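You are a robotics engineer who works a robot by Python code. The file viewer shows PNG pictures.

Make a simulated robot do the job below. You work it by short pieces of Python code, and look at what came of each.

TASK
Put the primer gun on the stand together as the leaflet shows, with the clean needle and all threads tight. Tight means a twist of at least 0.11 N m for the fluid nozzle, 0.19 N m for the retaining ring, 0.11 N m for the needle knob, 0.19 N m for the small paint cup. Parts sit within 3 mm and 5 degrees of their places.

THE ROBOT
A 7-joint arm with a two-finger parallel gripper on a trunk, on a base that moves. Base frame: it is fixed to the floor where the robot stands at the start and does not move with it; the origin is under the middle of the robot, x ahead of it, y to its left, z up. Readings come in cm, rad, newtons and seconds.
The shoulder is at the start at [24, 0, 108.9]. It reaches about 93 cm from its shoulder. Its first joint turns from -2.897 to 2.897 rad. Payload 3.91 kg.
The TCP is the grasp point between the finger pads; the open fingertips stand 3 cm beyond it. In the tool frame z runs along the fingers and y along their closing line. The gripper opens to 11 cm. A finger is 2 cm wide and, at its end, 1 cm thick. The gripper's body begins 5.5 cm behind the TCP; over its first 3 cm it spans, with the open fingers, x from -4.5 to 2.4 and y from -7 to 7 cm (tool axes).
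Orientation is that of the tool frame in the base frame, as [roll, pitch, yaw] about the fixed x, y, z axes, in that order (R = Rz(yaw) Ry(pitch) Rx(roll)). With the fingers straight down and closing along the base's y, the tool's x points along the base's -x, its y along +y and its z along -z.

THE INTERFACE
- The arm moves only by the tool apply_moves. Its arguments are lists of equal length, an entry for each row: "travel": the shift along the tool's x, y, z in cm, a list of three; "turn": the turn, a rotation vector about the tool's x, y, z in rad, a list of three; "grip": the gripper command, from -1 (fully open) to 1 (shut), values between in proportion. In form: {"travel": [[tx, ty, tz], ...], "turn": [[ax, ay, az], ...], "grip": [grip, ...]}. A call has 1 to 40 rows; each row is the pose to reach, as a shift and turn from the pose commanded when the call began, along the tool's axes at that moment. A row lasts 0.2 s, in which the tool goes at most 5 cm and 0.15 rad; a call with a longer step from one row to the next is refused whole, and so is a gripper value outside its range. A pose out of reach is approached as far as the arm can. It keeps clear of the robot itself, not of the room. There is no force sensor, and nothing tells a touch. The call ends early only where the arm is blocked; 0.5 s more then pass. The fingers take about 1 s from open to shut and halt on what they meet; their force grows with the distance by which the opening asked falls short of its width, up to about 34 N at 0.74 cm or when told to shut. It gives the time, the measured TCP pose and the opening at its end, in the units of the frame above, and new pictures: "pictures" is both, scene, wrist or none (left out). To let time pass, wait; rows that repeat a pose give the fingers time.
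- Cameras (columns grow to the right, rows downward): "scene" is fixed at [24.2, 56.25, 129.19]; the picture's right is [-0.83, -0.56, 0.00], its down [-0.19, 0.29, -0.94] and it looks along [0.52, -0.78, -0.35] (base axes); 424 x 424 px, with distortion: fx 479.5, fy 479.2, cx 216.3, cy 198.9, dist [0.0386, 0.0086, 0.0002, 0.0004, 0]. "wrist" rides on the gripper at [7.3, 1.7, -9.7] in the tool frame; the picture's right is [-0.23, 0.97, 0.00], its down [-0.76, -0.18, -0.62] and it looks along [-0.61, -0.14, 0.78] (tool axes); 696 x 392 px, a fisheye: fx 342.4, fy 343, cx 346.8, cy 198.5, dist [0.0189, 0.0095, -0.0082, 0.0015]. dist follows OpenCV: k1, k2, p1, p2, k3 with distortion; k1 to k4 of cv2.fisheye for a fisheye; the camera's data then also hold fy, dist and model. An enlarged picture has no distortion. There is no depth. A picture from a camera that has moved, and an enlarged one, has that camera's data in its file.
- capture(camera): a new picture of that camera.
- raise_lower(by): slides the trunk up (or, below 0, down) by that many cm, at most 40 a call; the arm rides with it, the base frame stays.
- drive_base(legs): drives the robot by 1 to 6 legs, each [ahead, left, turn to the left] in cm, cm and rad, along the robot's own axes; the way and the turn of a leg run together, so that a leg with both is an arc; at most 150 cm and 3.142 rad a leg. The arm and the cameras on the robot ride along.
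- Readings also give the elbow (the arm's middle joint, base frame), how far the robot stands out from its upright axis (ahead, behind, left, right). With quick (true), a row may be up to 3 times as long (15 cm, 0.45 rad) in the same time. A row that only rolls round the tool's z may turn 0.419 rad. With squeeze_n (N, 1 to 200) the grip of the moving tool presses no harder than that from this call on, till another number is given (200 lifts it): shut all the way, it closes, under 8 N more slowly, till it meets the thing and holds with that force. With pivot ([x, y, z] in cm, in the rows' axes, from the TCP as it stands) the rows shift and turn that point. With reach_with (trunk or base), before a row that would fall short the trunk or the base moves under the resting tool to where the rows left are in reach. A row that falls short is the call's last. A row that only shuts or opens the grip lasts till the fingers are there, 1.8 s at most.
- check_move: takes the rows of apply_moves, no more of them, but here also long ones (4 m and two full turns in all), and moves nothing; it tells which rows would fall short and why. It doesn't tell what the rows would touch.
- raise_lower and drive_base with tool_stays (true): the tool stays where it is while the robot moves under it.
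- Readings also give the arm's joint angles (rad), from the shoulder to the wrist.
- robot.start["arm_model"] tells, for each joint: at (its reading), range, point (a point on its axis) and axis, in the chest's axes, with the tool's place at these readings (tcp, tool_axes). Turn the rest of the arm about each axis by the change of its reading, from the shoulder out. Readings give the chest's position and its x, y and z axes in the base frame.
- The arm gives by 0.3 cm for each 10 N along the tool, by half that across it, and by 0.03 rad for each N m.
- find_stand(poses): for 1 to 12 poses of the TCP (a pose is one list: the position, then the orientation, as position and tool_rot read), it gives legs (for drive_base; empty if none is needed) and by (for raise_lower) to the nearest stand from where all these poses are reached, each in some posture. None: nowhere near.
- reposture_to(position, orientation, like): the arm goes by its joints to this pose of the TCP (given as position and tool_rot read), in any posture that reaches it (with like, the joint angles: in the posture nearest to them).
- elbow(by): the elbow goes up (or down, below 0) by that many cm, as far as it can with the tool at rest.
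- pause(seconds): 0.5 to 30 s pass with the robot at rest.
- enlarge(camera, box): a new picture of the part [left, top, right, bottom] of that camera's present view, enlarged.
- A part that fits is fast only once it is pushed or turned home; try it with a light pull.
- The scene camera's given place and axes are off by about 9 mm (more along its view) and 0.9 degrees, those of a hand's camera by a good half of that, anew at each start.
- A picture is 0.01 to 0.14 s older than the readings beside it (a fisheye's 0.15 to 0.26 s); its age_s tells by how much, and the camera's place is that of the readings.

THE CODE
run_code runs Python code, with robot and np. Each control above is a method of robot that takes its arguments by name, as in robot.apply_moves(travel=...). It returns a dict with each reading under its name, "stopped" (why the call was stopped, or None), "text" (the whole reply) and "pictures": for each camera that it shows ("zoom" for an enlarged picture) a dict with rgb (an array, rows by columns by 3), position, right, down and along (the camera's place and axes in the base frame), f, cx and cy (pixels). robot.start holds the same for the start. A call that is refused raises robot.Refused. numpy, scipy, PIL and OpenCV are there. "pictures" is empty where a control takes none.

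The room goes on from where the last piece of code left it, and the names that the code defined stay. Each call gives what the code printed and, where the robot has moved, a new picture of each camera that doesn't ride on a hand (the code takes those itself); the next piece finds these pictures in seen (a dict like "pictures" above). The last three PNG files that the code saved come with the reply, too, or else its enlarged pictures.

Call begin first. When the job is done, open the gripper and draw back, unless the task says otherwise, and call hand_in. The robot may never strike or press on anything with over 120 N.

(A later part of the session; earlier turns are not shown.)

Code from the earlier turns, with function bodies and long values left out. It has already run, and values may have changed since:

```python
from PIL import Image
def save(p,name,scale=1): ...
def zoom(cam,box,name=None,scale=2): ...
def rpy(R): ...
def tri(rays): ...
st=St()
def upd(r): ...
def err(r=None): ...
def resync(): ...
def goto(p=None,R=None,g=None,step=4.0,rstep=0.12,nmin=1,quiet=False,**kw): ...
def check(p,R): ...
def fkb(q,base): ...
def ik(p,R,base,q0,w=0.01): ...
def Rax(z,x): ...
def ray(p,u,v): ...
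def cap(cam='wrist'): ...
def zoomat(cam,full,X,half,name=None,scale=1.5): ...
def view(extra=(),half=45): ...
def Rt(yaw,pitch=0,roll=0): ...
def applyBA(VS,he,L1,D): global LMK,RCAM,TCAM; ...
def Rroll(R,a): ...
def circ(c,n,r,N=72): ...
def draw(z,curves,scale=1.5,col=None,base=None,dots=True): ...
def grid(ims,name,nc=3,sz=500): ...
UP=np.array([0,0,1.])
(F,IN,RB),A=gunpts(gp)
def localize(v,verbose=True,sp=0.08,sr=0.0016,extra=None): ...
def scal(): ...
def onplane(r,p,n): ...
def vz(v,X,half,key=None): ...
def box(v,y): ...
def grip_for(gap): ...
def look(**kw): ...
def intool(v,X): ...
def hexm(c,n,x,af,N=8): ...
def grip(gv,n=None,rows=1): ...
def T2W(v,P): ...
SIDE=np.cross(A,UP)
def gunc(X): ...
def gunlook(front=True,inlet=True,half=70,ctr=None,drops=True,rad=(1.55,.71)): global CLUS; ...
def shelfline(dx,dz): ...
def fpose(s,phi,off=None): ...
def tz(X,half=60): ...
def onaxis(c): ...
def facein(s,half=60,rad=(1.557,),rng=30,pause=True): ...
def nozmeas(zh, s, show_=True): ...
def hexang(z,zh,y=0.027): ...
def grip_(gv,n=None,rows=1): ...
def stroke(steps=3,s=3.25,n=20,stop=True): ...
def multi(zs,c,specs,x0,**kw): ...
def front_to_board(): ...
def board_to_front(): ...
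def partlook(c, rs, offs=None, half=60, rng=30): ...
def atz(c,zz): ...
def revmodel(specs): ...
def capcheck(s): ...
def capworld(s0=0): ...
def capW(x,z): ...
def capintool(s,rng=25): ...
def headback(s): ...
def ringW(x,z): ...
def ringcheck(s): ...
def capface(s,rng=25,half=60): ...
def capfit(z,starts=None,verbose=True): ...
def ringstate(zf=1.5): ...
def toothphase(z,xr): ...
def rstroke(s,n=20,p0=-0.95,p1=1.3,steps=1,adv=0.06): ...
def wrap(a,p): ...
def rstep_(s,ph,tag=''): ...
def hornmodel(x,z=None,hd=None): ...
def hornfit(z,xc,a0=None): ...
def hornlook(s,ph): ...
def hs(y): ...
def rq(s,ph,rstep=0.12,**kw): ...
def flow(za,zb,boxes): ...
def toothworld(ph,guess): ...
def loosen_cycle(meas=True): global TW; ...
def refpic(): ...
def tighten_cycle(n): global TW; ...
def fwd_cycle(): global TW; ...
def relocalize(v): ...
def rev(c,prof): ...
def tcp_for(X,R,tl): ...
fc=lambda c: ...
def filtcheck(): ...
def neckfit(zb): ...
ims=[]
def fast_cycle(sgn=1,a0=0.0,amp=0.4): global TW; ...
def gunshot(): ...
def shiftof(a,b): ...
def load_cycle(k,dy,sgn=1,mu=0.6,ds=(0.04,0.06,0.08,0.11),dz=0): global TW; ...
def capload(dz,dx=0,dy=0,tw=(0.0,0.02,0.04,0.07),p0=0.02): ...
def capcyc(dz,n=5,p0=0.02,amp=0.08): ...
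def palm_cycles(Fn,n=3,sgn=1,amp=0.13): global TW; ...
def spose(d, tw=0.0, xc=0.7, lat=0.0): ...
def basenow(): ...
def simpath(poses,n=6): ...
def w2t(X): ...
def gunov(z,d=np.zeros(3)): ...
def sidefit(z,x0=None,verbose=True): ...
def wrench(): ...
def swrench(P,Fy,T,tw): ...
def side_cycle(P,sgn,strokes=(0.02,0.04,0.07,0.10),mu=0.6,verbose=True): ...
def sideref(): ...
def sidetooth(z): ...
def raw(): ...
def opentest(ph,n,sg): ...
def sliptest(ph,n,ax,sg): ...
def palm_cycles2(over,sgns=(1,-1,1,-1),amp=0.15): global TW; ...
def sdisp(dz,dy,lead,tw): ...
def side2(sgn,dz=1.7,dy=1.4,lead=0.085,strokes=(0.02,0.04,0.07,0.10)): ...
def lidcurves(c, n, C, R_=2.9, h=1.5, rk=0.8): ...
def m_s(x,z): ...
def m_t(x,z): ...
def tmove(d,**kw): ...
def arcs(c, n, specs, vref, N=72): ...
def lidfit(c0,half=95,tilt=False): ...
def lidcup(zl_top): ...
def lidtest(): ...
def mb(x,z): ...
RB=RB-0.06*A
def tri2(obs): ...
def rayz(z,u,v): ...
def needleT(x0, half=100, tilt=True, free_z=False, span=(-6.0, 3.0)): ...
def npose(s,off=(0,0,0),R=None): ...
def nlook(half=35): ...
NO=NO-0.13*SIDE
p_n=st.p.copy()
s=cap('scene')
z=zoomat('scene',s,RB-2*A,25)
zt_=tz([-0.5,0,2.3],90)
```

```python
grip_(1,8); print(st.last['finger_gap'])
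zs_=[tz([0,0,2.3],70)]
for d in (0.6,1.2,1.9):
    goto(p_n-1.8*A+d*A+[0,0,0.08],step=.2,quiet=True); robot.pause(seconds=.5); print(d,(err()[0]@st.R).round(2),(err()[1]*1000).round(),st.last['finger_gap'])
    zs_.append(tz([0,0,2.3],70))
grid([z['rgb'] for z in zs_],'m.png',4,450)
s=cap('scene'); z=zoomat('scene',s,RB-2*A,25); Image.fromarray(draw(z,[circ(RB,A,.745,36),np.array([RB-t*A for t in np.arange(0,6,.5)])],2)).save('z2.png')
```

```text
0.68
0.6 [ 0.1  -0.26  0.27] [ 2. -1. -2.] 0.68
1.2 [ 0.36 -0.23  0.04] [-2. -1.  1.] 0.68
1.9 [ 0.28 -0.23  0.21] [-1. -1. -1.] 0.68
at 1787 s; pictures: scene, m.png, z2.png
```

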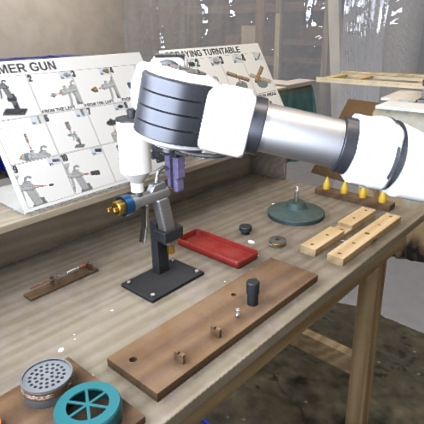

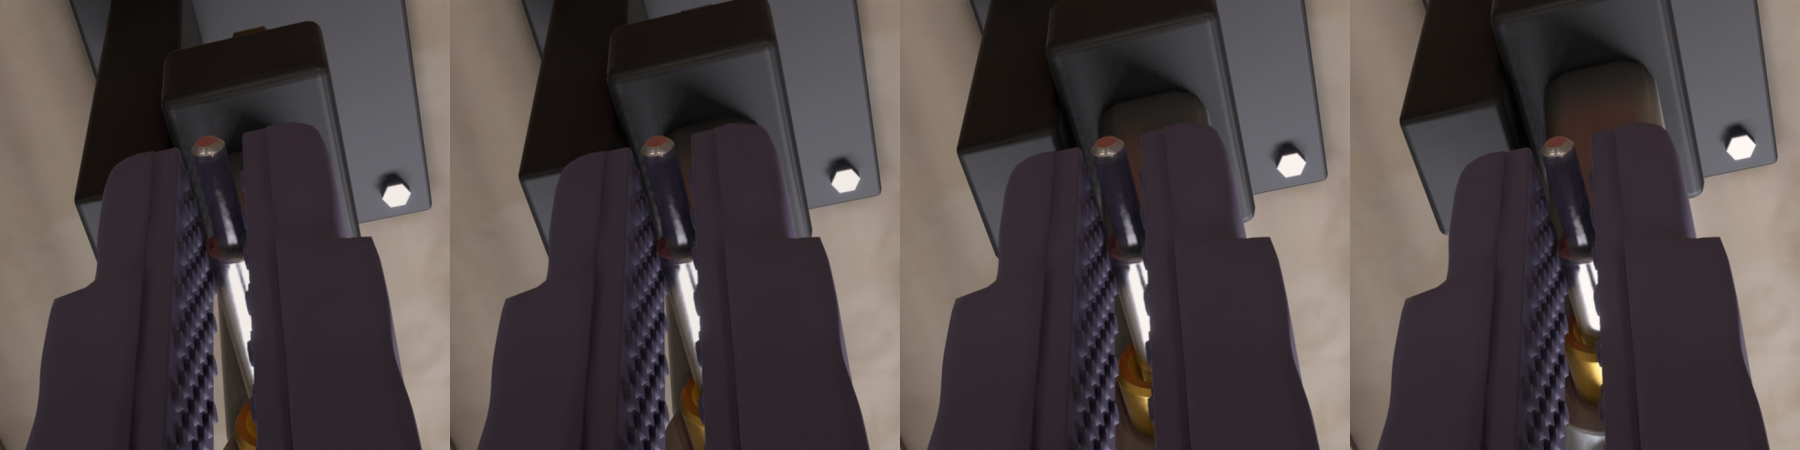

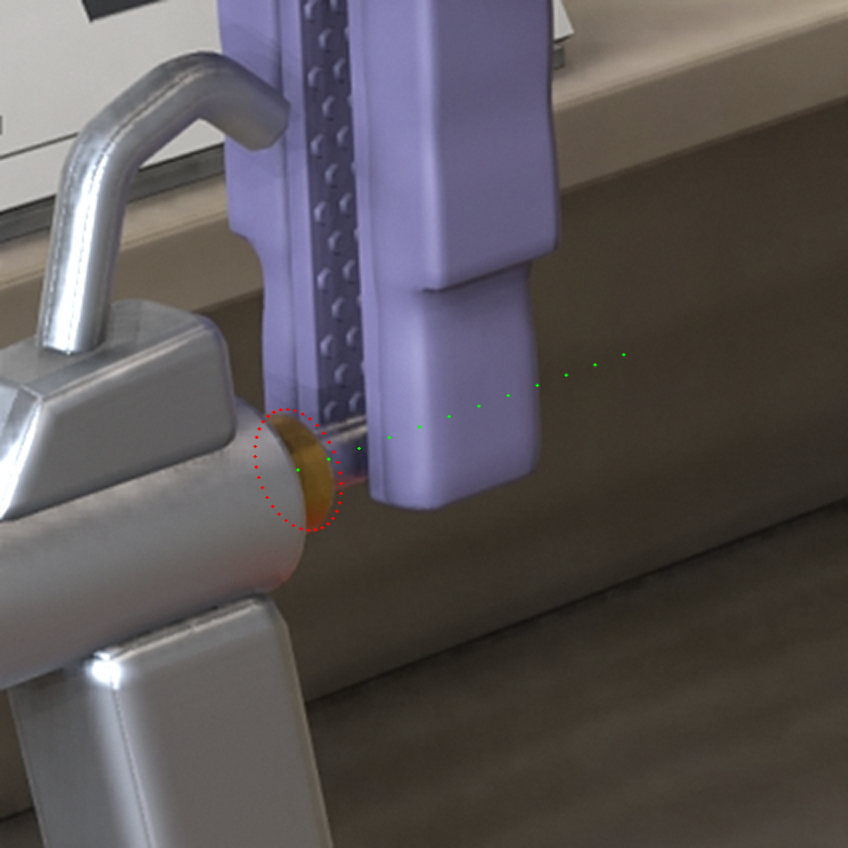

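```python
grip_(grip_for(1.8)); p_m=st.p.copy()
goto(p_m-2.8*A,step=.6,quiet=True); grip_(1,8)
def tailpos():
    robot.pause(seconds=.4); s=cap('scene'); z=zoomat('scene',s,RB-2*A,25)
    return draw(z,[circ(RB,A,.745,36),np.array([RB-t*A for t in np.arange(0,6,.5)])],1)
ims=[tailpos()]
for d in np.arange(0.5,2.81,0.25):
    goto(p_m-2.8*A+d*A,step=.15,quiet=True); e=(err()[0]@st.R); print(round(d,2),gunc(np.array(st.last['position'])),e.round(2),(err()[1]*1000).round())
    if e[0]>0.55: break
ims.append(tailpos())
goto(p_m-3.0*A,step=.5,quiet=True); ims.append(tailpos())
grid(ims,'m.png',3,640)
```

```text
Traceback (most recent call last):
  File "code178", line 6, in <module>
    ims=[tailpos()]
         ~~~~~~~^^
  File "code178", line 4, in tailpos
    robot.pause(seconds=.4); s=cap('scene'); z=zoomat('scene',s,RB-2*A,25)
    ~~~~~~~~~~~^^^^^^^^^^^^
Refused: 0.4 is not a number from 0.5 to 30
at 1790 s; pictures: scene
```

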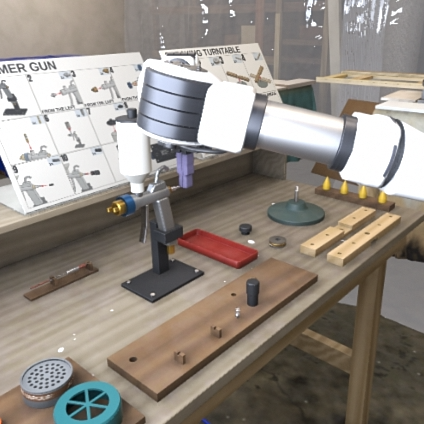

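```python
print(st.last['finger_gap'])
def tailpos():
    robot.pause(seconds=.5); s=cap('scene'); z=zoomat('scene',s,RB-2*A,25)
    return draw(z,[circ(RB,A,.745,36),np.array([RB-t*A for t in np.arange(0,6,.5)])],1.5)
ims=[tailpos()]
for d in np.arange(0.5,2.81,0.25):
    goto(p_m-2.8*A+d*A,step=.15,quiet=True); e=(err()[0]@st.R); print(round(d,2),gunc(np.array(st.last['position'])),e.round(2),(err()[1]*1000).round())
    if e[0]>0.55: break
ims.append(tailpos())
goto(p_m-3.0*A,step=.5,quiet=True); ims.append(tailpos())
grid(ims,'m.png',3,636)
```

```text
0.02
0.5 [ -0.098 -15.319   2.353] [ 0.21 -0.08  0.29] [-1. -1. -1.]
0.75 [ -0.059 -15.153   2.443] [ 0.29 -0.12  0.2 ] [-1. -1. -3.]
1.0 [ -0.048 -14.839   2.543] [ 0.23 -0.13  0.1 ] [-1.  0. -1.]
1.25 [ -0.029 -14.827   2.543] [ 0.46 -0.15  0.1 ] [-1.  4.  0.]
1.5 [ -0.033 -14.797   2.583] [ 0.68 -0.14  0.06] [-1.  8.  2.]
at 1796 s; pictures: scene, m.png
```

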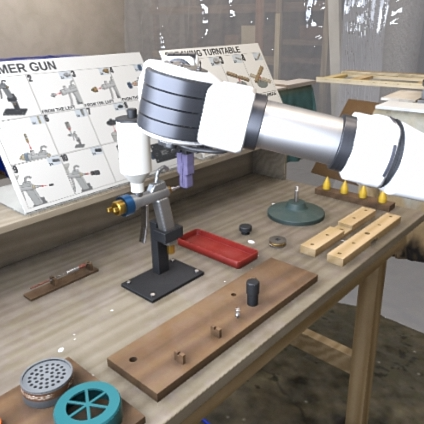

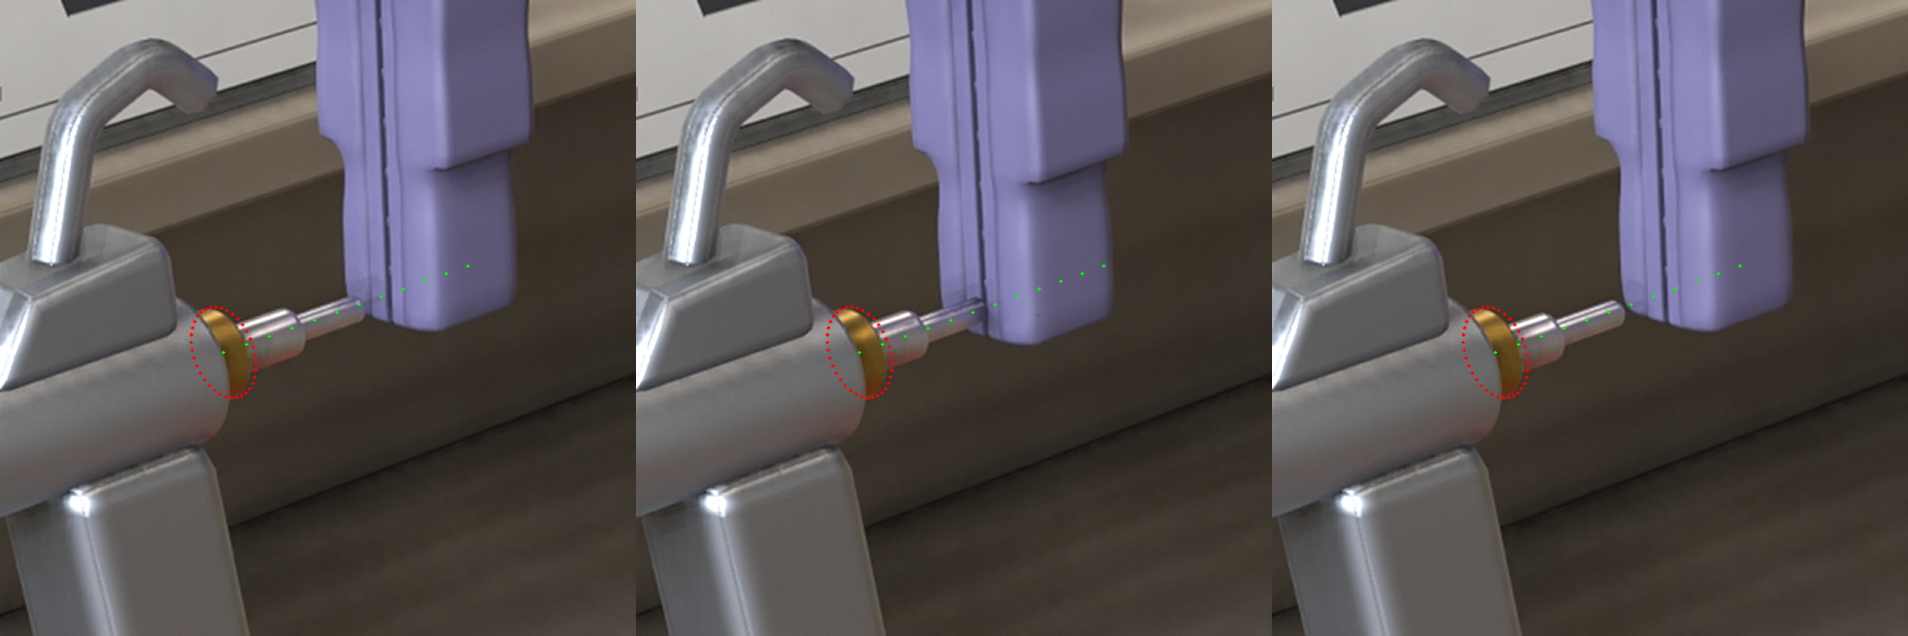

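```python
a=zoom('scene',[18,172,58,198],'z1.png',2.2)
b=zoom('scene',[62,160,104,188],'z2.png',2.2)
```

```text
at 1796 s; pictures: z1.png, z2.png
```

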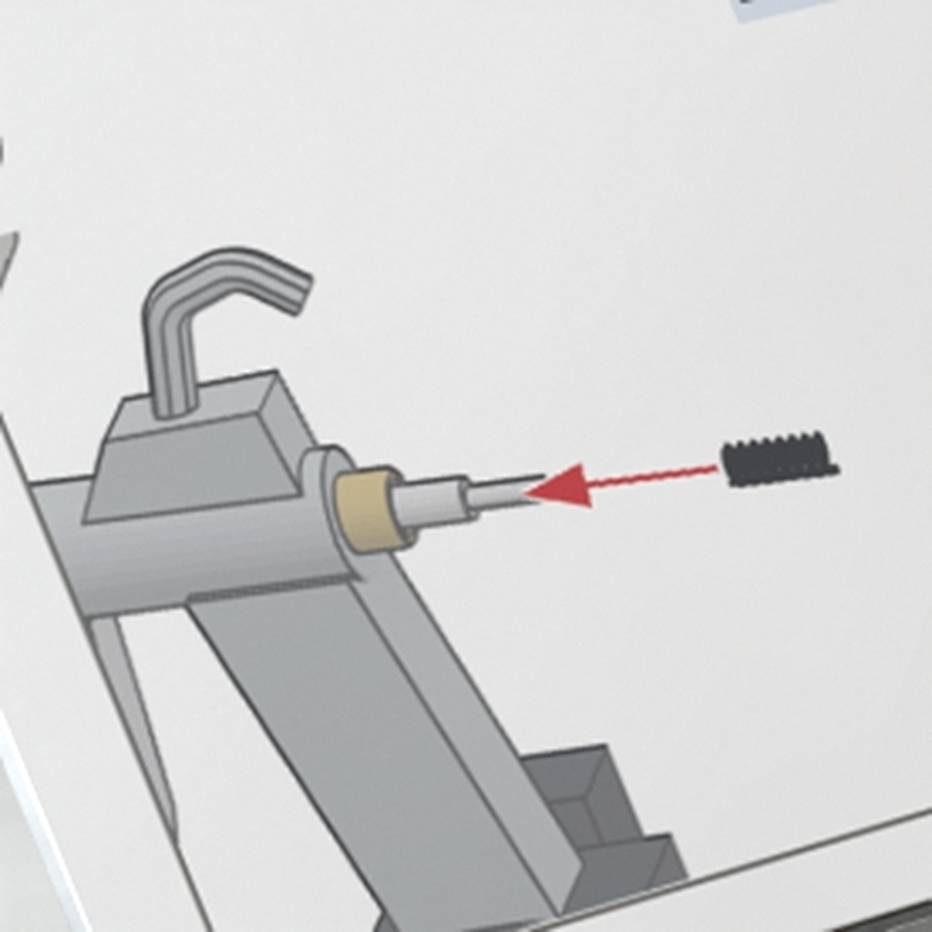

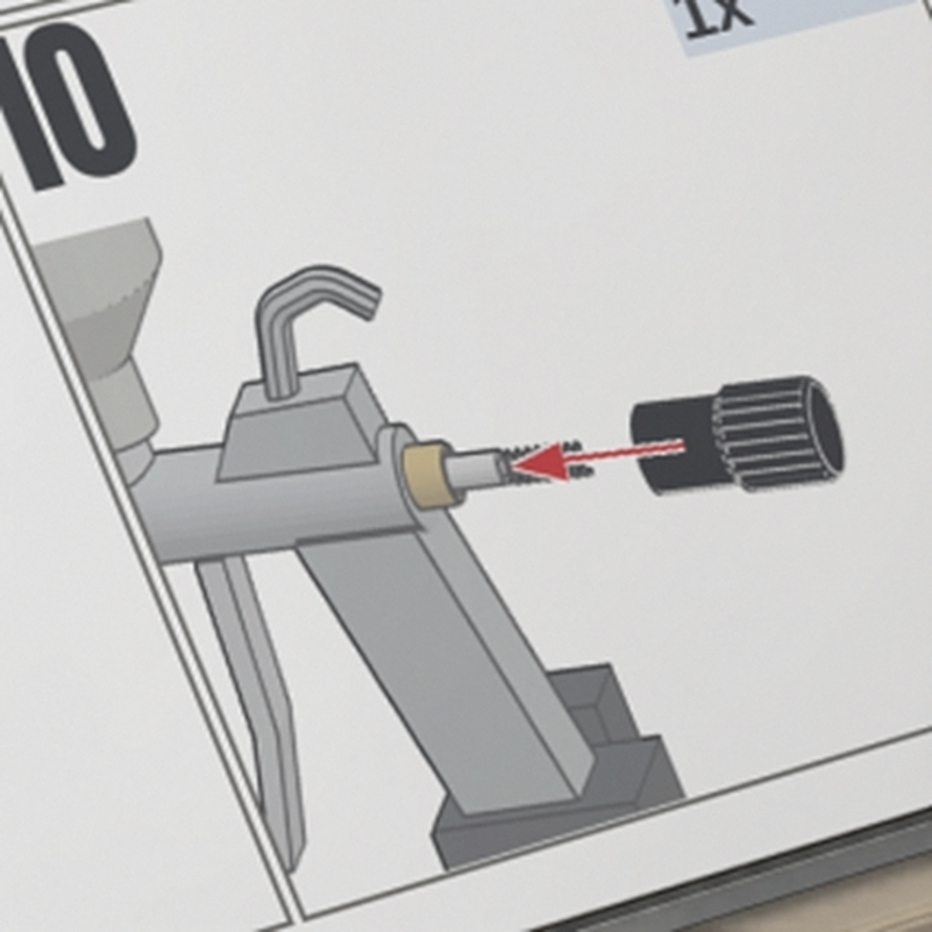

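```python
pp=p_m-2.8*A-[0,0,0.8]
goto(pp,step=.5,quiet=True)
for d in (1.0,1.4,1.8,1.0):
    goto(pp+d*A,step=.15,quiet=True); e=(err()[0]@st.R); print(round(d,2),gunc(np.array(st.last['position'])),e.round(2),(err()[1]*1000).round())
goto(pp-0.5*A,step=.5,quiet=True); im=tailpos()
grid([ims[2],im],'m.png',2,636)
goto(pp-5*A+[0,0,10],quiet=True)
goto([66,-18,108],Rt(0.6),g=grip_for(3),quiet=True)
goto([58,-8,108],Rt(0.0)); print(st.last['text'])
```

```text
1.0 [ -0.198 -15.09    1.743] [0.48 0.02 0.1 ] [-2.  1. -1.]
1.4 [ -0.243 -15.055   1.773] [0.84 0.07 0.07] [-1.  7.  4.]
1.8 [ -0.062 -14.891   1.683] [ 1.08 -0.11  0.16] [ 1. 11.  4.]
1.0 [  0.037 -14.95    1.643] [ 0.34 -0.21  0.2 ] [ 1.  3. -1.]
 t 1807.4 pos [57.92, -8.25, 107.77] dp [-0.08 -0.25 -0.23] dr(tool) [ 0.002 -0.001  0.003] gap 3.0 q [-1.382, 1.808, 1.033, 2.4, 1.011, 1.733, 1.906] elb [43.51, 23.98, 120.61] 
time_s: 1807.4
position: [57.92, -8.25, 107.77]
tool_rot: [-3.14, 0.001, 3.139]
finger_gap: 3.0
joint angles: [-1.382, 1.808, 1.033, 2.4, 1.011, 1.733, 1.906]
elbow: [43.51, 23.98, 120.61]
joints allow a turn about the tool's z of: [1.222, -0.698]
trunk travel left (down, up): [-61.9, 6.4]
robot x, y, heading: [6.54, -5.85, -0.111]
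stands out: [56.0, 34.0, 40.1, 34.0]
chest position: [20.56, -7.17, 110.45]
chest axes: [[0.9942, -0.1075, -0.0002], [0.1075, 0.9942, 0.0], [0.0002, 0.0, 1.0]]
at 1807 s; pictures: scene, m.png
```

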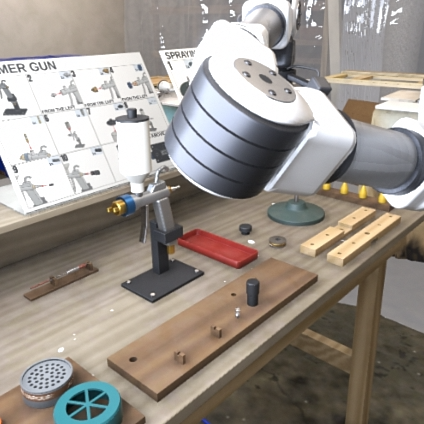

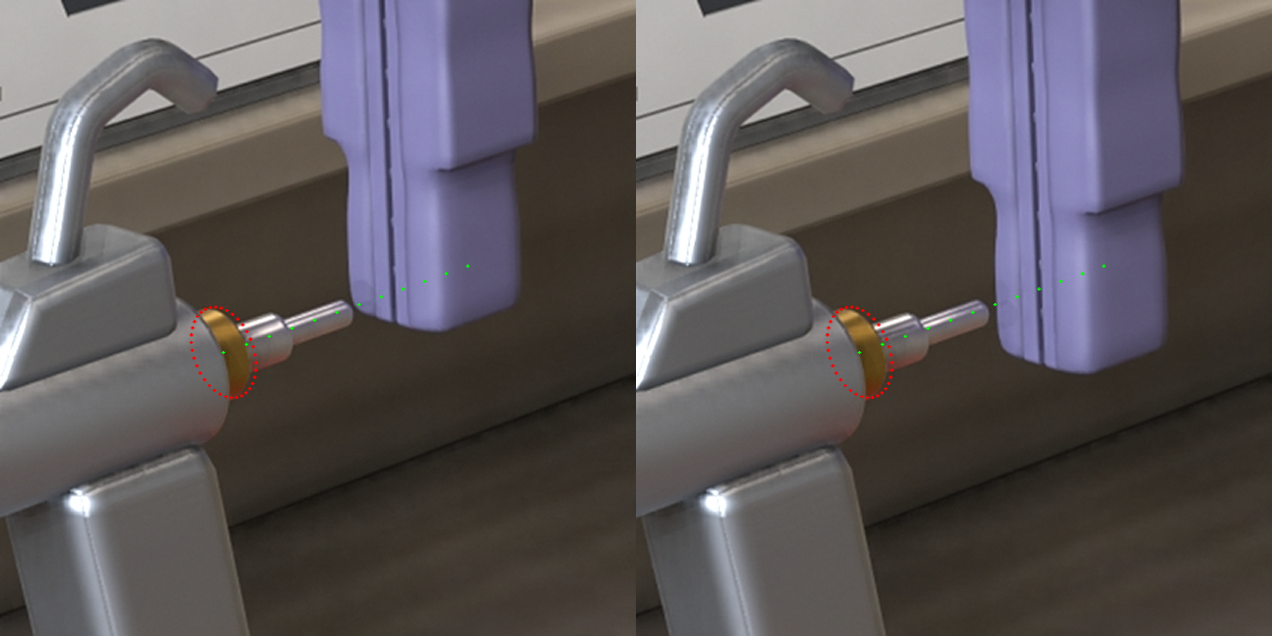

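```python
B=basenow(); q0=np.array(st.last['joint angles'])
q1,e=ik(np.array([58,-12,108.]),Rt(0),B,np.array([1.27,1.8,-1.02,2.37,-1.01,1.77,-2.03])); print(q1.round(2),e)
for t in np.linspace(0,1,9):
    p,R,pts=fkb(q0+(q1-q0)*t,B); print(round(t,2),p.round(0),R[:,2].round(1),'elbow',pts[3].round(0),'wrist',pts[5].round(0))
print(rpy(Rt(0)))
```

```text
[ 1.27  1.79 -1.03  2.38 -1.02  1.76 -2.03] 2.1551024074898056e-06
0.0 [ 58.  -9. 108.] [ 0. -0. -1.] elbow [ 43.  24. 121.] wrist [ 58.  -9. 128.]
0.12 [ 50. -19. 114.] [-0.1 -0.1 -1. ] elbow [ 53.  18. 121.] wrist [ 51. -16. 134.]
0.25 [ 40. -21. 119.] [-0.2 -0.2 -1. ] elbow [ 60.  10. 122.] wrist [ 44. -18. 139.]
0.38 [ 31. -17. 123.] [-0.3 -0.1 -0.9] elbow [ 64.  -0. 122.] wrist [ 37. -15. 142.]
0.5 [ 28.  -8. 124.] [-0.3  0.  -0.9] elbow [ 65. -10. 122.] wrist [ 35.  -9. 143.]
0.62 [ 32.  -0. 123.] [-0.3  0.2 -0.9] elbow [ 63. -21. 122.] wrist [ 38.  -3. 142.]
0.75 [ 42.   3. 119.] [-0.2  0.2 -1. ] elbow [ 57. -30. 121.] wrist [ 45.  -1. 139.]
0.88 [ 52.  -1. 114.] [-0.   0.1 -1. ] elbow [ 50. -37. 121.] wrist [ 53.  -4. 135.]
1.0 [ 58. -12. 108.] [-0. -0. -1.] elbow [ 40. -42. 120.] wrist [ 58. -12. 129.]
[3.142 0.    3.142]
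at 1807 s; pictures: none, as the robot has not moved
```

```python
goto([62,-8,124],Rt(0.0),quiet=True); print(st.last['joint angles'],st.last['elbow'])
B=basenow(); q0=np.array(st.last['joint angles'])
q1,e=ik(np.array([62,-14,124.]),Rt(0),B,q0*[-1,1,-1,1,-1,1,-1]); print(q1.round(2),e)
try:
    r=robot.reposture_to(position=[62,-14,124],orientation=[3.1416,0,3.1416],like=q1.round(3).tolist()); upd(r); resync(); print(r['text'])
except robot.Refused as ex: print('refused',ex)
```

```text
[-1.264, 2.021, 0.853, 1.946, 0.827, 1.972, 2.023] [45.51, 19.6, 128.1]
[ 1.18  1.99 -0.85  1.93 -0.86  2.   -2.18] 1.7063291195701157e-05
refused it found no way there; nothing moved
at 1809 s; pictures: scene
```

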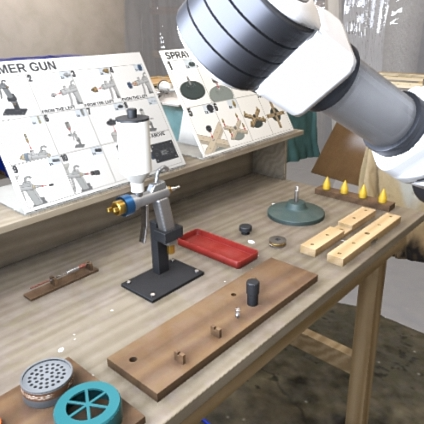

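```python
B=basenow(); fw=np.array([np.cos(B[2]),np.sin(B[2]),0]); sh_=np.array(st.last['chest position'])+10*fw
res=[]
qcur=np.array(st.last['joint angles'])
for dist in (45,55,65):
  for zz in (122,130):
    for pit in (0.0,0.6,1.2,1.57):
        p=sh_+dist*fw; p[2]=zz
        R=Rax(np.sin(pit)*fw-np.cos(pit)*UP,np.cos(pit)*fw+np.sin(pit)*UP)  # camera ahead/up
        for R_,nm_ in ((R,'camfwd'),(Rroll(R,np.pi),'camback')):
            for seed in ([-1.3,1.5,1.0,1.6,1.2,1.6,0.],[-1.3,0.8,1.0,1.6,1.8,1.2,0.5],[-1.3,1.5,1.0,1.6,1.2,1.6,2.2]):
                q,e=ik(p,R_,B,np.array(seed))
                if e>0.01: continue
                qm,e2=ik(p,R_,B,q*[-1,1,-1,1,-1,1,-1])
                if e2>0.01: continue
                P=np.array([fkb(q+(qm-q)*t,B)[0] for t in np.linspace(0,1,11)])
                res.append((np.linalg.norm(P-p,axis=1).max(),p[2]-P[:,2].min(),dist,zz,pit,nm_,q.round(2),fkb(q,B)[2][3].round(0)))
res.sort(key=lambda r:r[0])
for r_ in res[:14]: print(np.round(r_[0],1),np.round(r_[1],1),*r_[2:])
print(sh_)
```

```text
26.3 0.0 65 122 1.57 camback [-0.79  1.22  0.96  1.95 -0.23 -1.14 -0.81] [ 59.  11. 100.]
30.1 0.0 55 122 1.57 camback [-0.96  1.24  1.02  2.28 -0.29 -1.32 -0.92] [ 56.  15. 100.]
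32.1 0.0 65 130 1.57 camback [-0.8   1.47  0.96  1.86 -0.4  -1.15 -0.89] [ 60.  12. 109.]
36.9 4.8 45 130 1.2 camfwd [-0.72  1.45  0.53  2.24  2.32  1.98 -0.79] [ 61.  11. 109.]
39.1 2.1 45 122 1.2 camfwd [-0.85  1.29  0.7   2.41  2.39  1.88 -0.85] [ 58.  14. 103.]
40.2 1.6 45 122 1.2 camfwd [-0.9   1.34  0.74  2.41  2.35  1.83 -0.9 ] [ 57.  15. 105.]
40.6 9.5 45 130 1.57 camfwd [-0.61  1.16  0.49  2.43  2.77  1.78 -0.56] [61.  6. 99.]
40.7 2.6 45 130 1.2 camfwd [-0.88  1.55  0.63  2.24  2.19  1.84 -0.92] [ 58.  15. 113.]
42.2 7.9 45 130 1.57 camfwd [-0.77  1.25  0.61  2.43  2.68  1.71 -0.72] [ 59.  11. 102.]
42.9 4.0 45 122 1.57 camfwd [-0.82  0.98  0.75  2.56  2.86  1.62 -0.64] [56. 10. 93.]
43.7 0.0 45 130 0.6 camback [-0.96  1.9   0.77  1.82  1.53  1.89  2.2 ] [ 54.  15. 125.]
43.9 3.2 45 122 1.57 camfwd [-0.93  1.08  0.85  2.56  2.82  1.58 -0.78] [55. 14. 96.]
44.0 0.0 55 130 1.57 camback [-1.06  1.64  1.02  2.17 -0.53 -1.24 -1.14] [ 54.  19. 115.]
44.1 0.0 45 122 0.6 camfwd [-1.    1.76  0.85  2.03  1.61  1.83 -1.01] [ 54.  17. 119.]
[ 30.658  -8.258 110.43 ]
at 1809 s; pictures: none, as the robot has not moved
```

```python
qc=np.array([0,1.15,0,1.75,0,0.7,0]); qR=np.array([1.18,1.99,-0.85,1.93,-0.86,2.0,-2.0])
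for qa,qb in ((qcur,qc),(qc,qR)):
    for t in np.linspace(0,1,7):
        p,R,pts=fkb(qa+(qb-qa)*t,B); print(round(t,2),p.round(0),R[:,2].round(1),'elbow',pts[3].round(0),'wrist',pts[5].round(0))
```

```text
0.0 [ 62.  -9. 124.] [-0. -0. -1.] elbow [ 46.  19. 128.] wrist [ 62.  -9. 144.]
0.17 [ 59. -18. 128.] [-0.1 -0.4 -0.9] elbow [ 52.  17. 124.] wrist [ 61.  -9. 147.]
0.33 [ 54. -24. 135.] [-0.3 -0.7 -0.6] elbow [ 58.  14. 119.] wrist [ 61.  -9. 147.]
0.5 [ 51. -24. 143.] [-0.6 -0.8 -0.2] elbow [ 62.   8. 114.] wrist [ 64.  -8. 146.]
0.67 [ 51. -20. 149.] [-0.8 -0.6  0.3] elbow [ 65.   2. 109.] wrist [ 67.  -8. 144.]
0.83 [ 57. -15. 153.] [-0.7 -0.2  0.6] elbow [ 66.  -5. 104.] wrist [ 72. -10. 139.]
1.0 [ 67. -13. 151.] [-0.4  0.   0.9] elbow [ 64. -12.  99.] wrist [ 76. -14. 133.]
0.0 [ 67. -13. 151.] [-0.4  0.   0.9] elbow [ 64. -12.  99.] wrist [ 76. -14. 133.]
0.17 [ 58.  -8. 152.] [-0.7  0.4  0.6] elbow [ 64. -19. 104.] wrist [ 72. -16. 139.]
0.33 [ 54.  -2. 149.] [-0.7  0.7  0.3] elbow [ 62. -25. 109.] wrist [ 67. -16. 144.]
0.5 [ 54.   2. 142.] [-0.5  0.9 -0.2] elbow [ 59. -31. 114.] wrist [ 64. -15. 146.]
0.67 [ 58.   2. 135.] [-0.2  0.8 -0.6] elbow [ 54. -35. 118.] wrist [ 62. -14. 147.]
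0.83 [ 61.  -4. 128.] [-0.   0.4 -0.9] elbow [ 48. -38. 123.] wrist [ 61. -13. 146.]
1.0 [ 62. -14. 124.] [ 0.  0. -1.] elbow [ 42. -38. 127.] wrist [ 62. -14. 144.]
at 1809 s; pictures: none, as the robot has not moved
```

```python
def goq(q):
    B=basenow(); p,R,_=fkb(np.array(q),B)
    r=robot.reposture_to(position=p.round(2).tolist(),orientation=list(map(float,rpy(R))),like=np.round(q,3).tolist()); upd(r); resync()
    print(r['stopped'],r['position'],r['joint angles'],r['elbow'])
    if r['stopped']: raise RuntimeError
for qa,qb in ((qcur,qc),(qc,qR)):
    for t in (0.33,0.67,1.0):
        goq(qa+(qb-qa)*t)
```

```text
None [54.54, -23.48, 134.73] [-1.079, 1.922, 0.726, 1.878, 0.312, 1.428, 1.618] [50.91, 17.63, 125.13]
Traceback (most recent call last):
  File "code186", line 8, in <module>
    goq(qa+(qb-qa)*t)
    ~~~^^^^^^^^^^^^^^
  File "code186", line 3, in goq
    r=robot.reposture_to(position=p.round(2).tolist(),orientation=list(map(float,rpy(R))),like=np.round(q,3).tolist()); upd(r); resync()
Refused: it found no way there; nothing moved
at 1810 s; pictures: scene
```

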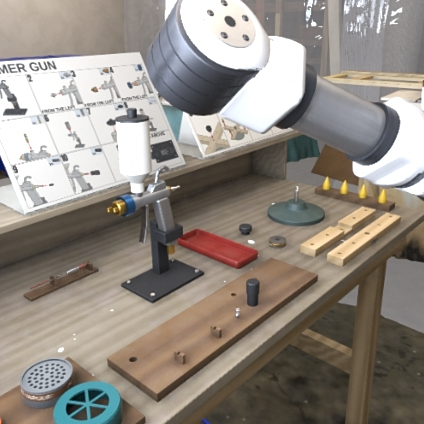

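```python
qc=np.array([0,1.15,0,1.65,0,0.6,0]); pc_,Rc_,pts=fkb(qc,B); print(pc_.round(1),Rc_.round(2),pts[3].round(0))
qa=np.array(st.last['joint angles'])
for t in (0.25,0.5,0.75,1.0):
    p,R,_=fkb(qa+(qc-qa)*t,B); p=p+fw*6*np.sin(np.pi*t)
    c=check(p,R); print(p.round(0),c)
    if 'every row' not in c: break
    goto(p,R,quiet=True); print(st.last['joint angles'],st.last['elbow'])
```

```text
[ 74.6 -13.4 151.5] [[ 0.96  0.11 -0.25]
 [-0.11  0.99  0.03]
 [ 0.26  0.    0.97]] [ 64. -12.  99.]
[ 55. -25. 145.] every row is in reach
[-0.916, 1.848, 0.726, 1.724, 0.035, 1.248, 1.466] [55.59, 14.87, 122.84]
[ 58. -20. 153.] every row is in reach
[-0.777, 1.737, 0.719, 1.587, -0.323, 1.175, 1.253] [59.53, 11.79, 119.01]
[ 65. -15. 156.] every row is in reach
[-0.667, 1.567, 0.716, 1.574, -0.7, 1.068, 0.965] [62.09, 8.95, 113.46]
[ 75. -13. 152.] every row is in reach
[-0.548, 1.349, 0.726, 1.658, -1.084, 0.913, 0.728] [63.87, 4.69, 105.12]
at 1817 s; pictures: scene
```

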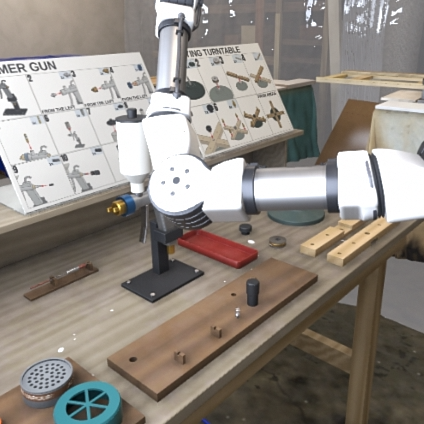

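```python
r=robot.elbow(by=-10); upd(r); print(r['stopped'],r['position'],r['joint angles'],r['elbow'])
qm=np.array([0.55,1.35,-0.73,1.66,1.08,0.91,-0.73])
try:
    r=robot.reposture_to(position=list(map(float,st.last['position'])),orientation=list(map(float,st.last['tool_rot'])),like=qm.tolist()); upd(r); resync(); print(r['stopped'],r['position'],r['joint angles'],r['elbow'])
except robot.Refused as ex: print(ex)
```

```text
None [74.53, -13.4, 151.35] [-0.211, 1.164, 0.279, 1.665, -0.473, 0.651, 0.358] [64.91, -5.74, 99.67]
None [74.59, -13.46, 151.25] [0.941, 2.112, -1.511, 1.663, 1.929, 1.751, -0.763] [49.12, -33.07, 129.37]
at 1822 s; pictures: scene
```

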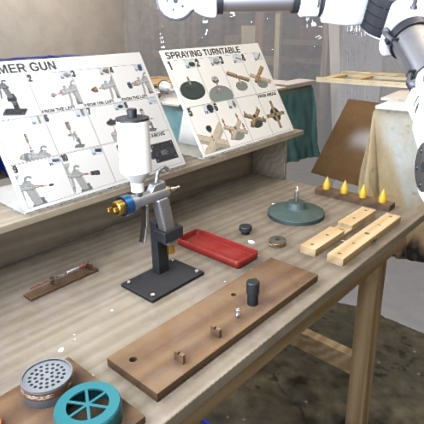

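```python
qa=np.array(st.last['joint angles']); qR=np.array([1.15,1.9,-1.1,1.9,-1.05,1.8,-1.8]); B=basenow()
W=[]
for t in np.linspace(0,1,8)[1:]:
    q=qa+(qR-qa)*t; q[5]-=0.8*np.sin(np.pi*t); p,R,pts=fkb(q,B); W.append((p,R)); print(p.round(0),R[:,2].round(1),pts[3].round(0),pts[5].round(0))
for p,R in W:
    c=check(p,R)
    if 'every row' not in c: print(c); break
    goto(p,R,quiet=True); print(st.last['joint angles'],st.last['elbow'])
```

```text
[ 74.  -4. 149.] [-0.2  0.5  0.8] [ 48. -34. 129.] [ 78. -15. 132.]
[ 73.   2. 143.] [-0.2  0.8  0.5] [ 48. -35. 128.] [ 77. -15. 133.]
[ 73.   4. 137.] [-0.1  1.   0.2] [ 47. -36. 127.] [ 76. -15. 133.]
[ 72.   4. 132.] [-0.1  1.  -0.1] [ 46. -37. 127.] [ 74. -16. 134.]
[ 71.   1. 125.] [-0.1  0.9 -0.5] [ 45. -38. 126.] [ 73. -16. 135.]
[ 70.  -5. 119.] [-0.1  0.6 -0.8] [ 45. -39. 125.] [ 71. -17. 136.]
[ 70. -16. 116.] [ 0.   0.1 -1. ] [ 44. -39. 124.] [ 70. -18. 136.]
[0.976, 2.054, -1.421, 1.7, 1.484, 1.384, -0.904] [48.61, -34.34, 128.08]
[0.99, 1.962, -1.318, 1.733, 0.984, 1.065, -1.004] [48.56, -35.78, 125.2]
[1.014, 1.925, -1.257, 1.77, 0.517, 0.934, -1.105] [48.0, -37.05, 124.18]
[1.045, 1.908, -1.215, 1.81, 0.11, 0.988, -1.253] [47.04, -37.51, 124.33]
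[1.091, 1.923, -1.183, 1.84, -0.237, 1.173, -1.461] [45.7, -37.86, 124.49]
[1.121, 1.911, -1.14, 1.873, -0.637, 1.463, -1.634] [44.81, -38.56, 124.39]
[1.199, 1.974, -1.141, 1.904, -0.988, 1.733, -1.845] [42.02, -38.59, 126.24]
at 1832 s; pictures: scene
```

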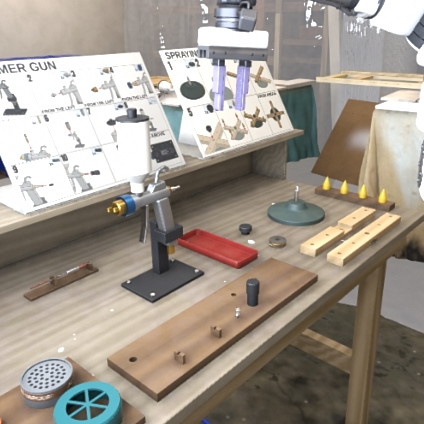

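```python
Rs=Rax([0,0,-1],A)
SPt=np.array([63.0,-7.25,79.75])
simpath([([65,-10,100],Rs),(SPt+[0,0,6],Rs),(SPt+[0,0,2],Rs)])
goto([65,-10,100],Rs,g=grip_for(2.6),quiet=True)
goto(SPt+[0,0,5.5],Rs); 
robot.pause(seconds=.5); w=cap('wrist'); save(w,'w.png'); zs1=tz(w2t(SPt-[0,0,1]),45); save(zs1,'z.png')
s=cap('scene'); z2=zoomat('scene',s,SPt-[0,0,1],14); Image.fromarray(z2['rgb']).resize((848,848),Image.BICUBIC).save('z2.png')
```

```text
[ 65 -10 100] [ 1.17  2.15 -1.52  2.3  -1.09  1.24 -0.49] e 0.000 elbow [ 42. -36. 131.] wrist [ 65. -10. 121.]
[63.  -7.2 85.8] [ 0.93  1.99 -1.92  2.39 -1.52  1.03 -0.19] e 0.000 elbow [ 50. -36. 125.] wrist [ 63.  -7. 106.]
[63.  -7.2 81.8] [ 0.88  1.92 -2.03  2.37 -1.64  1.   -0.13] e 0.000 elbow [ 52. -36. 122.] wrist [ 63.  -7. 102.]
 t 1836.5 pos [62.77, -7.02, 85.34] dp [-0.23  0.23  0.09] dr(tool) [ 0.002 -0.001 -0.007] gap 2.61 q [1.026, 1.717, -1.791, 2.4, -1.63, 1.316, -0.194] elb [48.96, -39.06, 115.06]
at 1837 s; pictures: scene, w.png, z.png, z2.png
```

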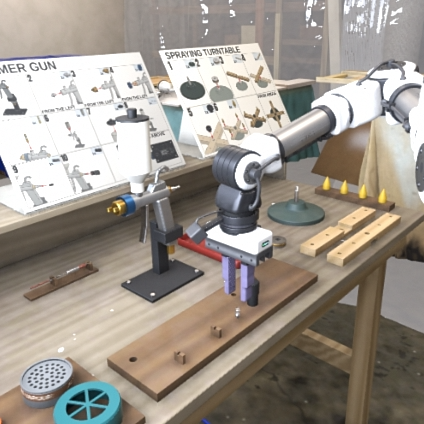

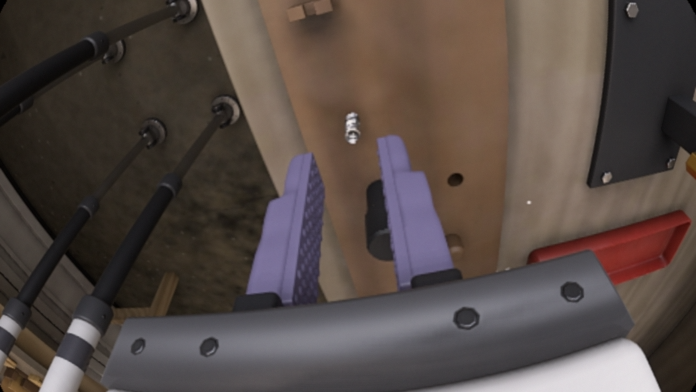

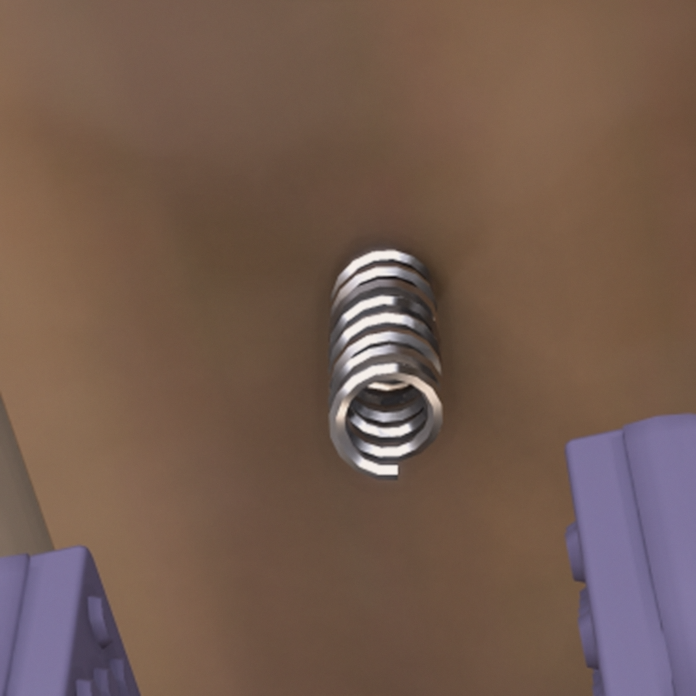

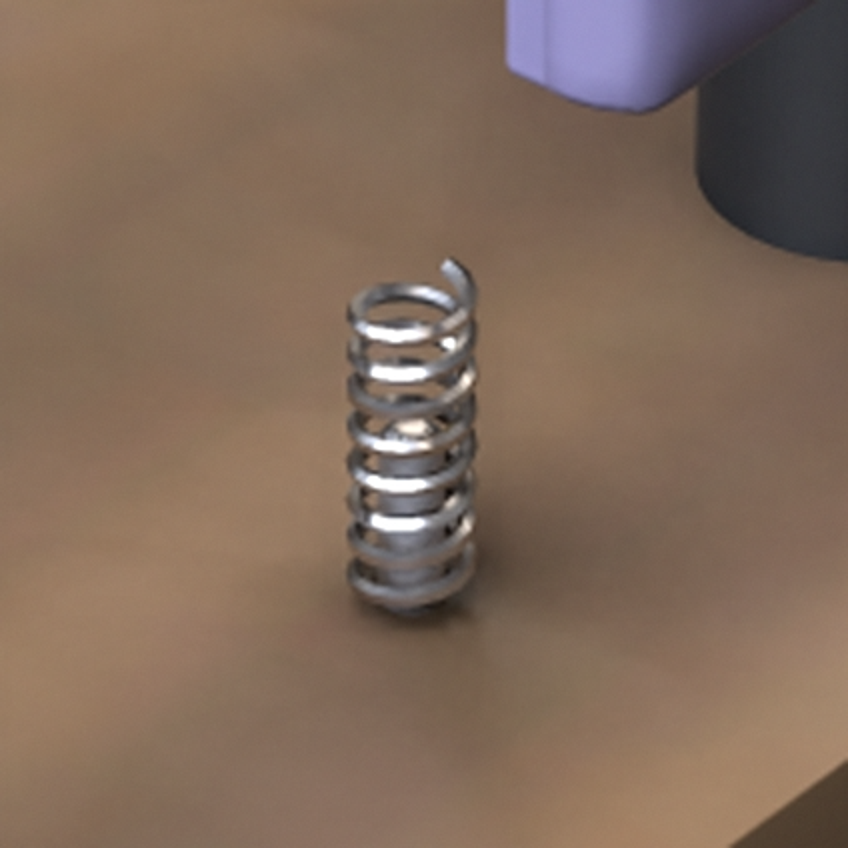

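```python
vs1=view(); relocalize(vs1)
zw=dict(zs1); zw['Ctrue']=vs1['p']+vs1['R']@TCAM; zw['Rtrue']=vs1['R']@RCAM
top,r1=tri([ray(zw,386,421),ray(z2,206,152)]); bot,r2=tri([ray(zw,385,296),ray(z2,206,295)])
print(top.round(3),np.round(r1,3),bot.round(3),np.round(r2,3))
def onpl(z,u,v,zz):
    o,d=ray(z,u,v); return o+d*(zz-o[2])/d[2]
print('outer',np.linalg.norm(onpl(zw,329,421,top[2])-onpl(zw,443,415,top[2])),'inner',np.linalg.norm(onpl(zw,346,421,top[2])-onpl(zw,426,417,top[2])))
print('in tool',((top-vs1['p'])@vs1['R']).round(3),((bot-vs1['p'])@vs1['R']).round(3))
SPtop=top
```

```text
loc n 1 0 cost 2.3 p [62.801 -7.104 85.415] true-cmd [-0.199  0.146  0.165] [-1.9  1.6  6.1] sd [0.027 0.046 0.045]
[62.984 -7.236 79.696] [0.008 0.008] [63.001 -7.288 77.658] [0. 0.]
outer 0.762074282848047 inner 0.5348672787350907
in tool [-0.097  0.205  5.719] [-0.142  0.231  7.757]
at 1837 s; pictures: 3195_zoom.png, 3196_zoom.png, 3197_zoom.png
```

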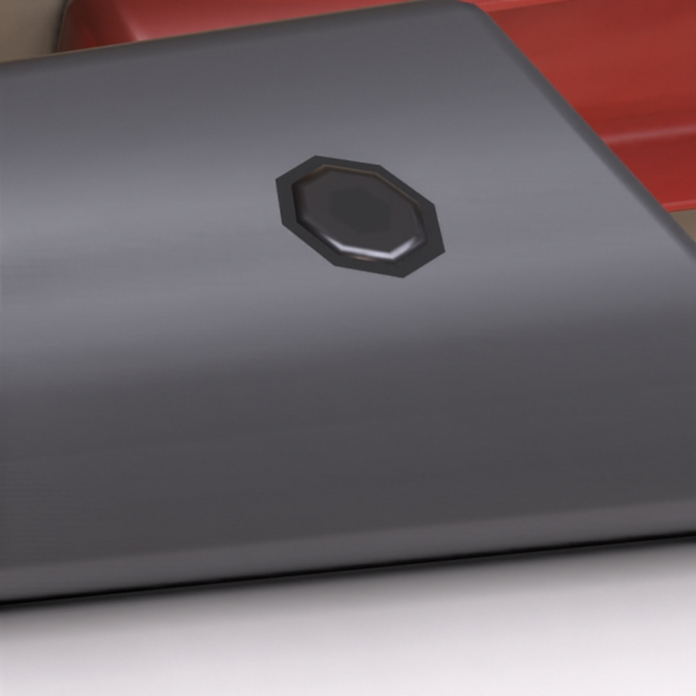

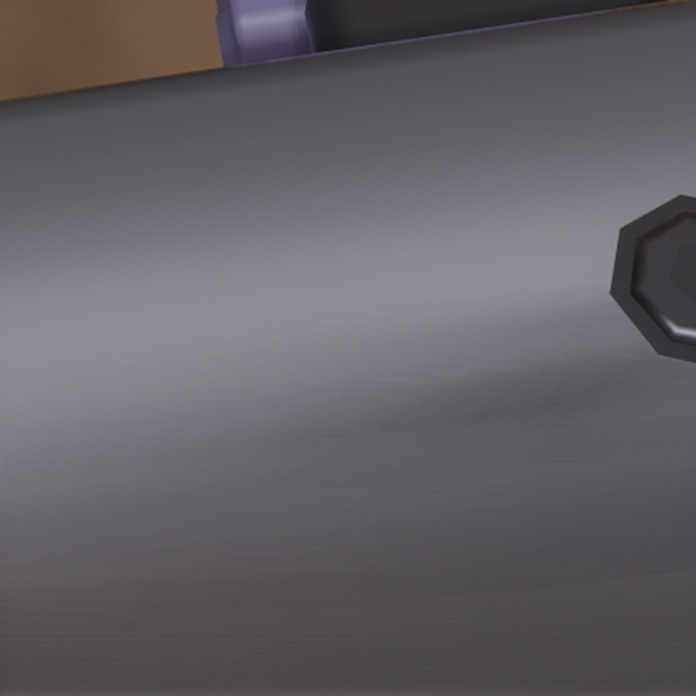

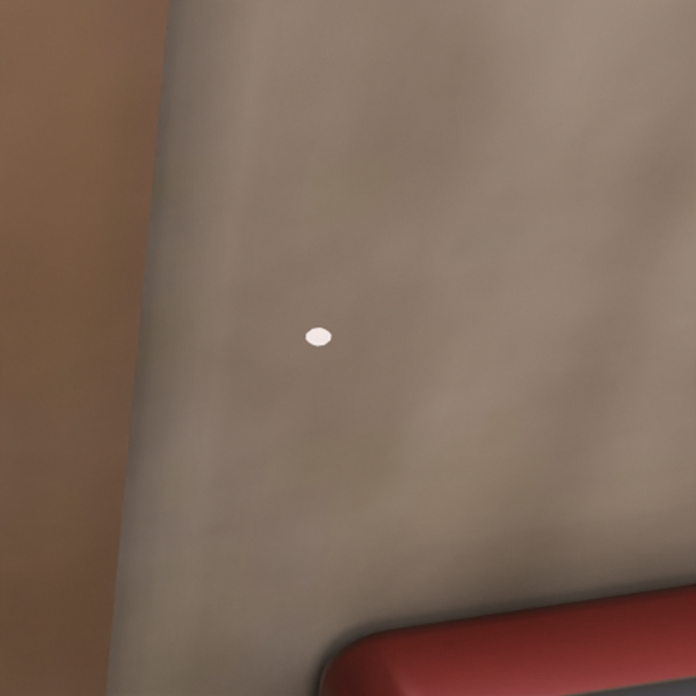

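```python
tmove([-0.11-0.03,0.21-0.025,5.72-1.85],g=grip_for(1.9),step=.8)
def sprlook(zt0=1.85,half=32):
    robot.pause(seconds=.6); z=tz([0,0,zt0+1.0],half)
    ov=draw(z,[circ([0.03,0.025,zt0],[0,0,1],.38,36),circ([0.03,0.025,zt0+2.04],[0,0,1],.38,36)],1)
    return z,ov
zs2,ov=sprlook(); 
s=cap('scene'); z2=zoomat('scene',s,SPt-[0,0,.5],16)
grid([ov,z2['rgb']],'m.png',2,696); print(st.last['position'],err()[1].round(3))
```

```text
[63.15, -7.17, 81.68] [ 0.003 -0.003 -0.006]
at 1839 s; pictures: scene, m.png
```

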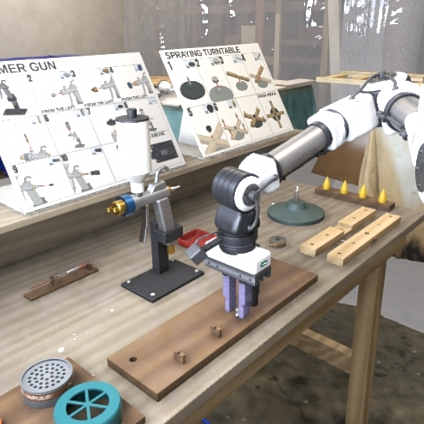

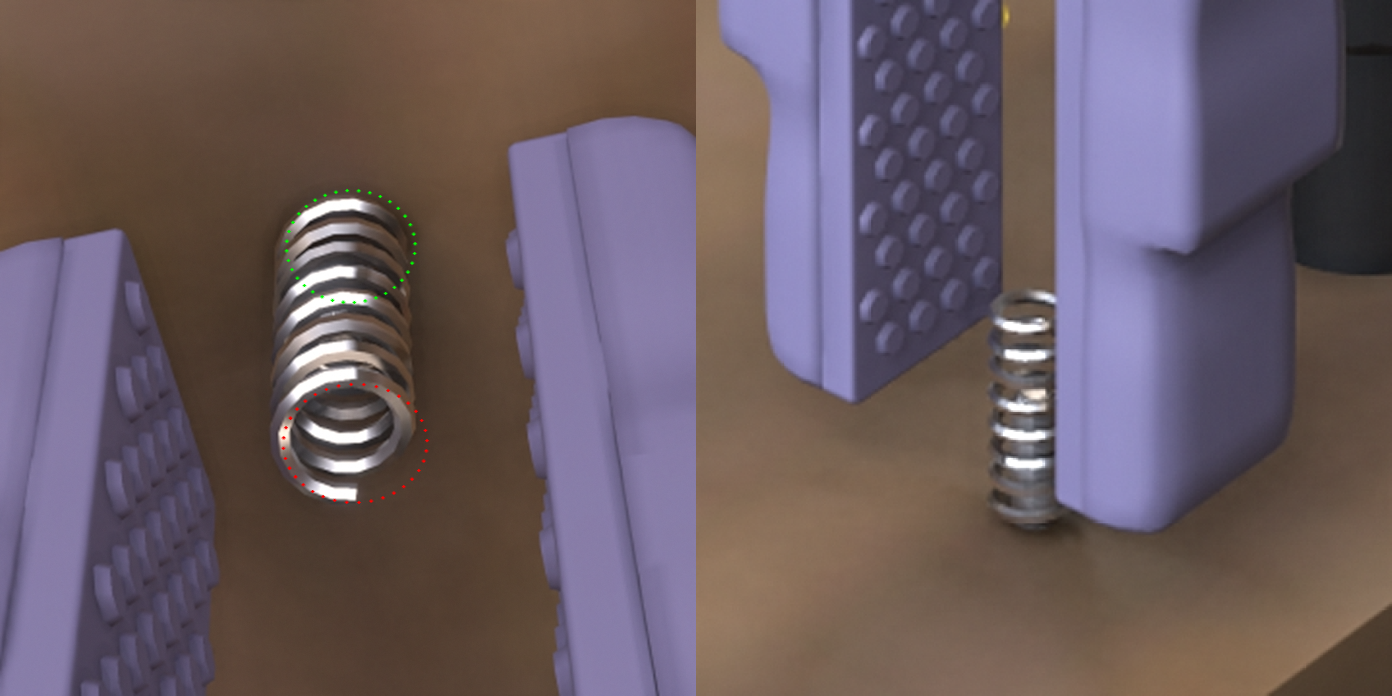

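```python
grip(1,8); za,ova=sprlook()
goto(st.p+[0,0,1.6],step=.2,quiet=True); print(err()[0].round(2))
goto(st.p+[0,0,3],step=1,quiet=True)
zs3,ov=sprlook(); print(st.last['finger_gap'])
s=cap('scene'); z2=zoomat('scene',s,st.p-[0,0,3],16)
grid([ova,ov,z2['rgb']],'m.png',3,640)
```

```text
grip t 1840.4 pos [63.12, -7.17, 81.7] dp [-0.05  0.24  0.32] dr(tool) [ 0.003 -0.003 -0.006] gap 0.78 q [1.002, 1.67, -1.892, 2.37, -1.731, 1.278, -0.183] elb [49.87, -39.12, 112.78] 
[-0.26  0.38  0.24]
0.78
at 1845 s; pictures: scene, m.png
```

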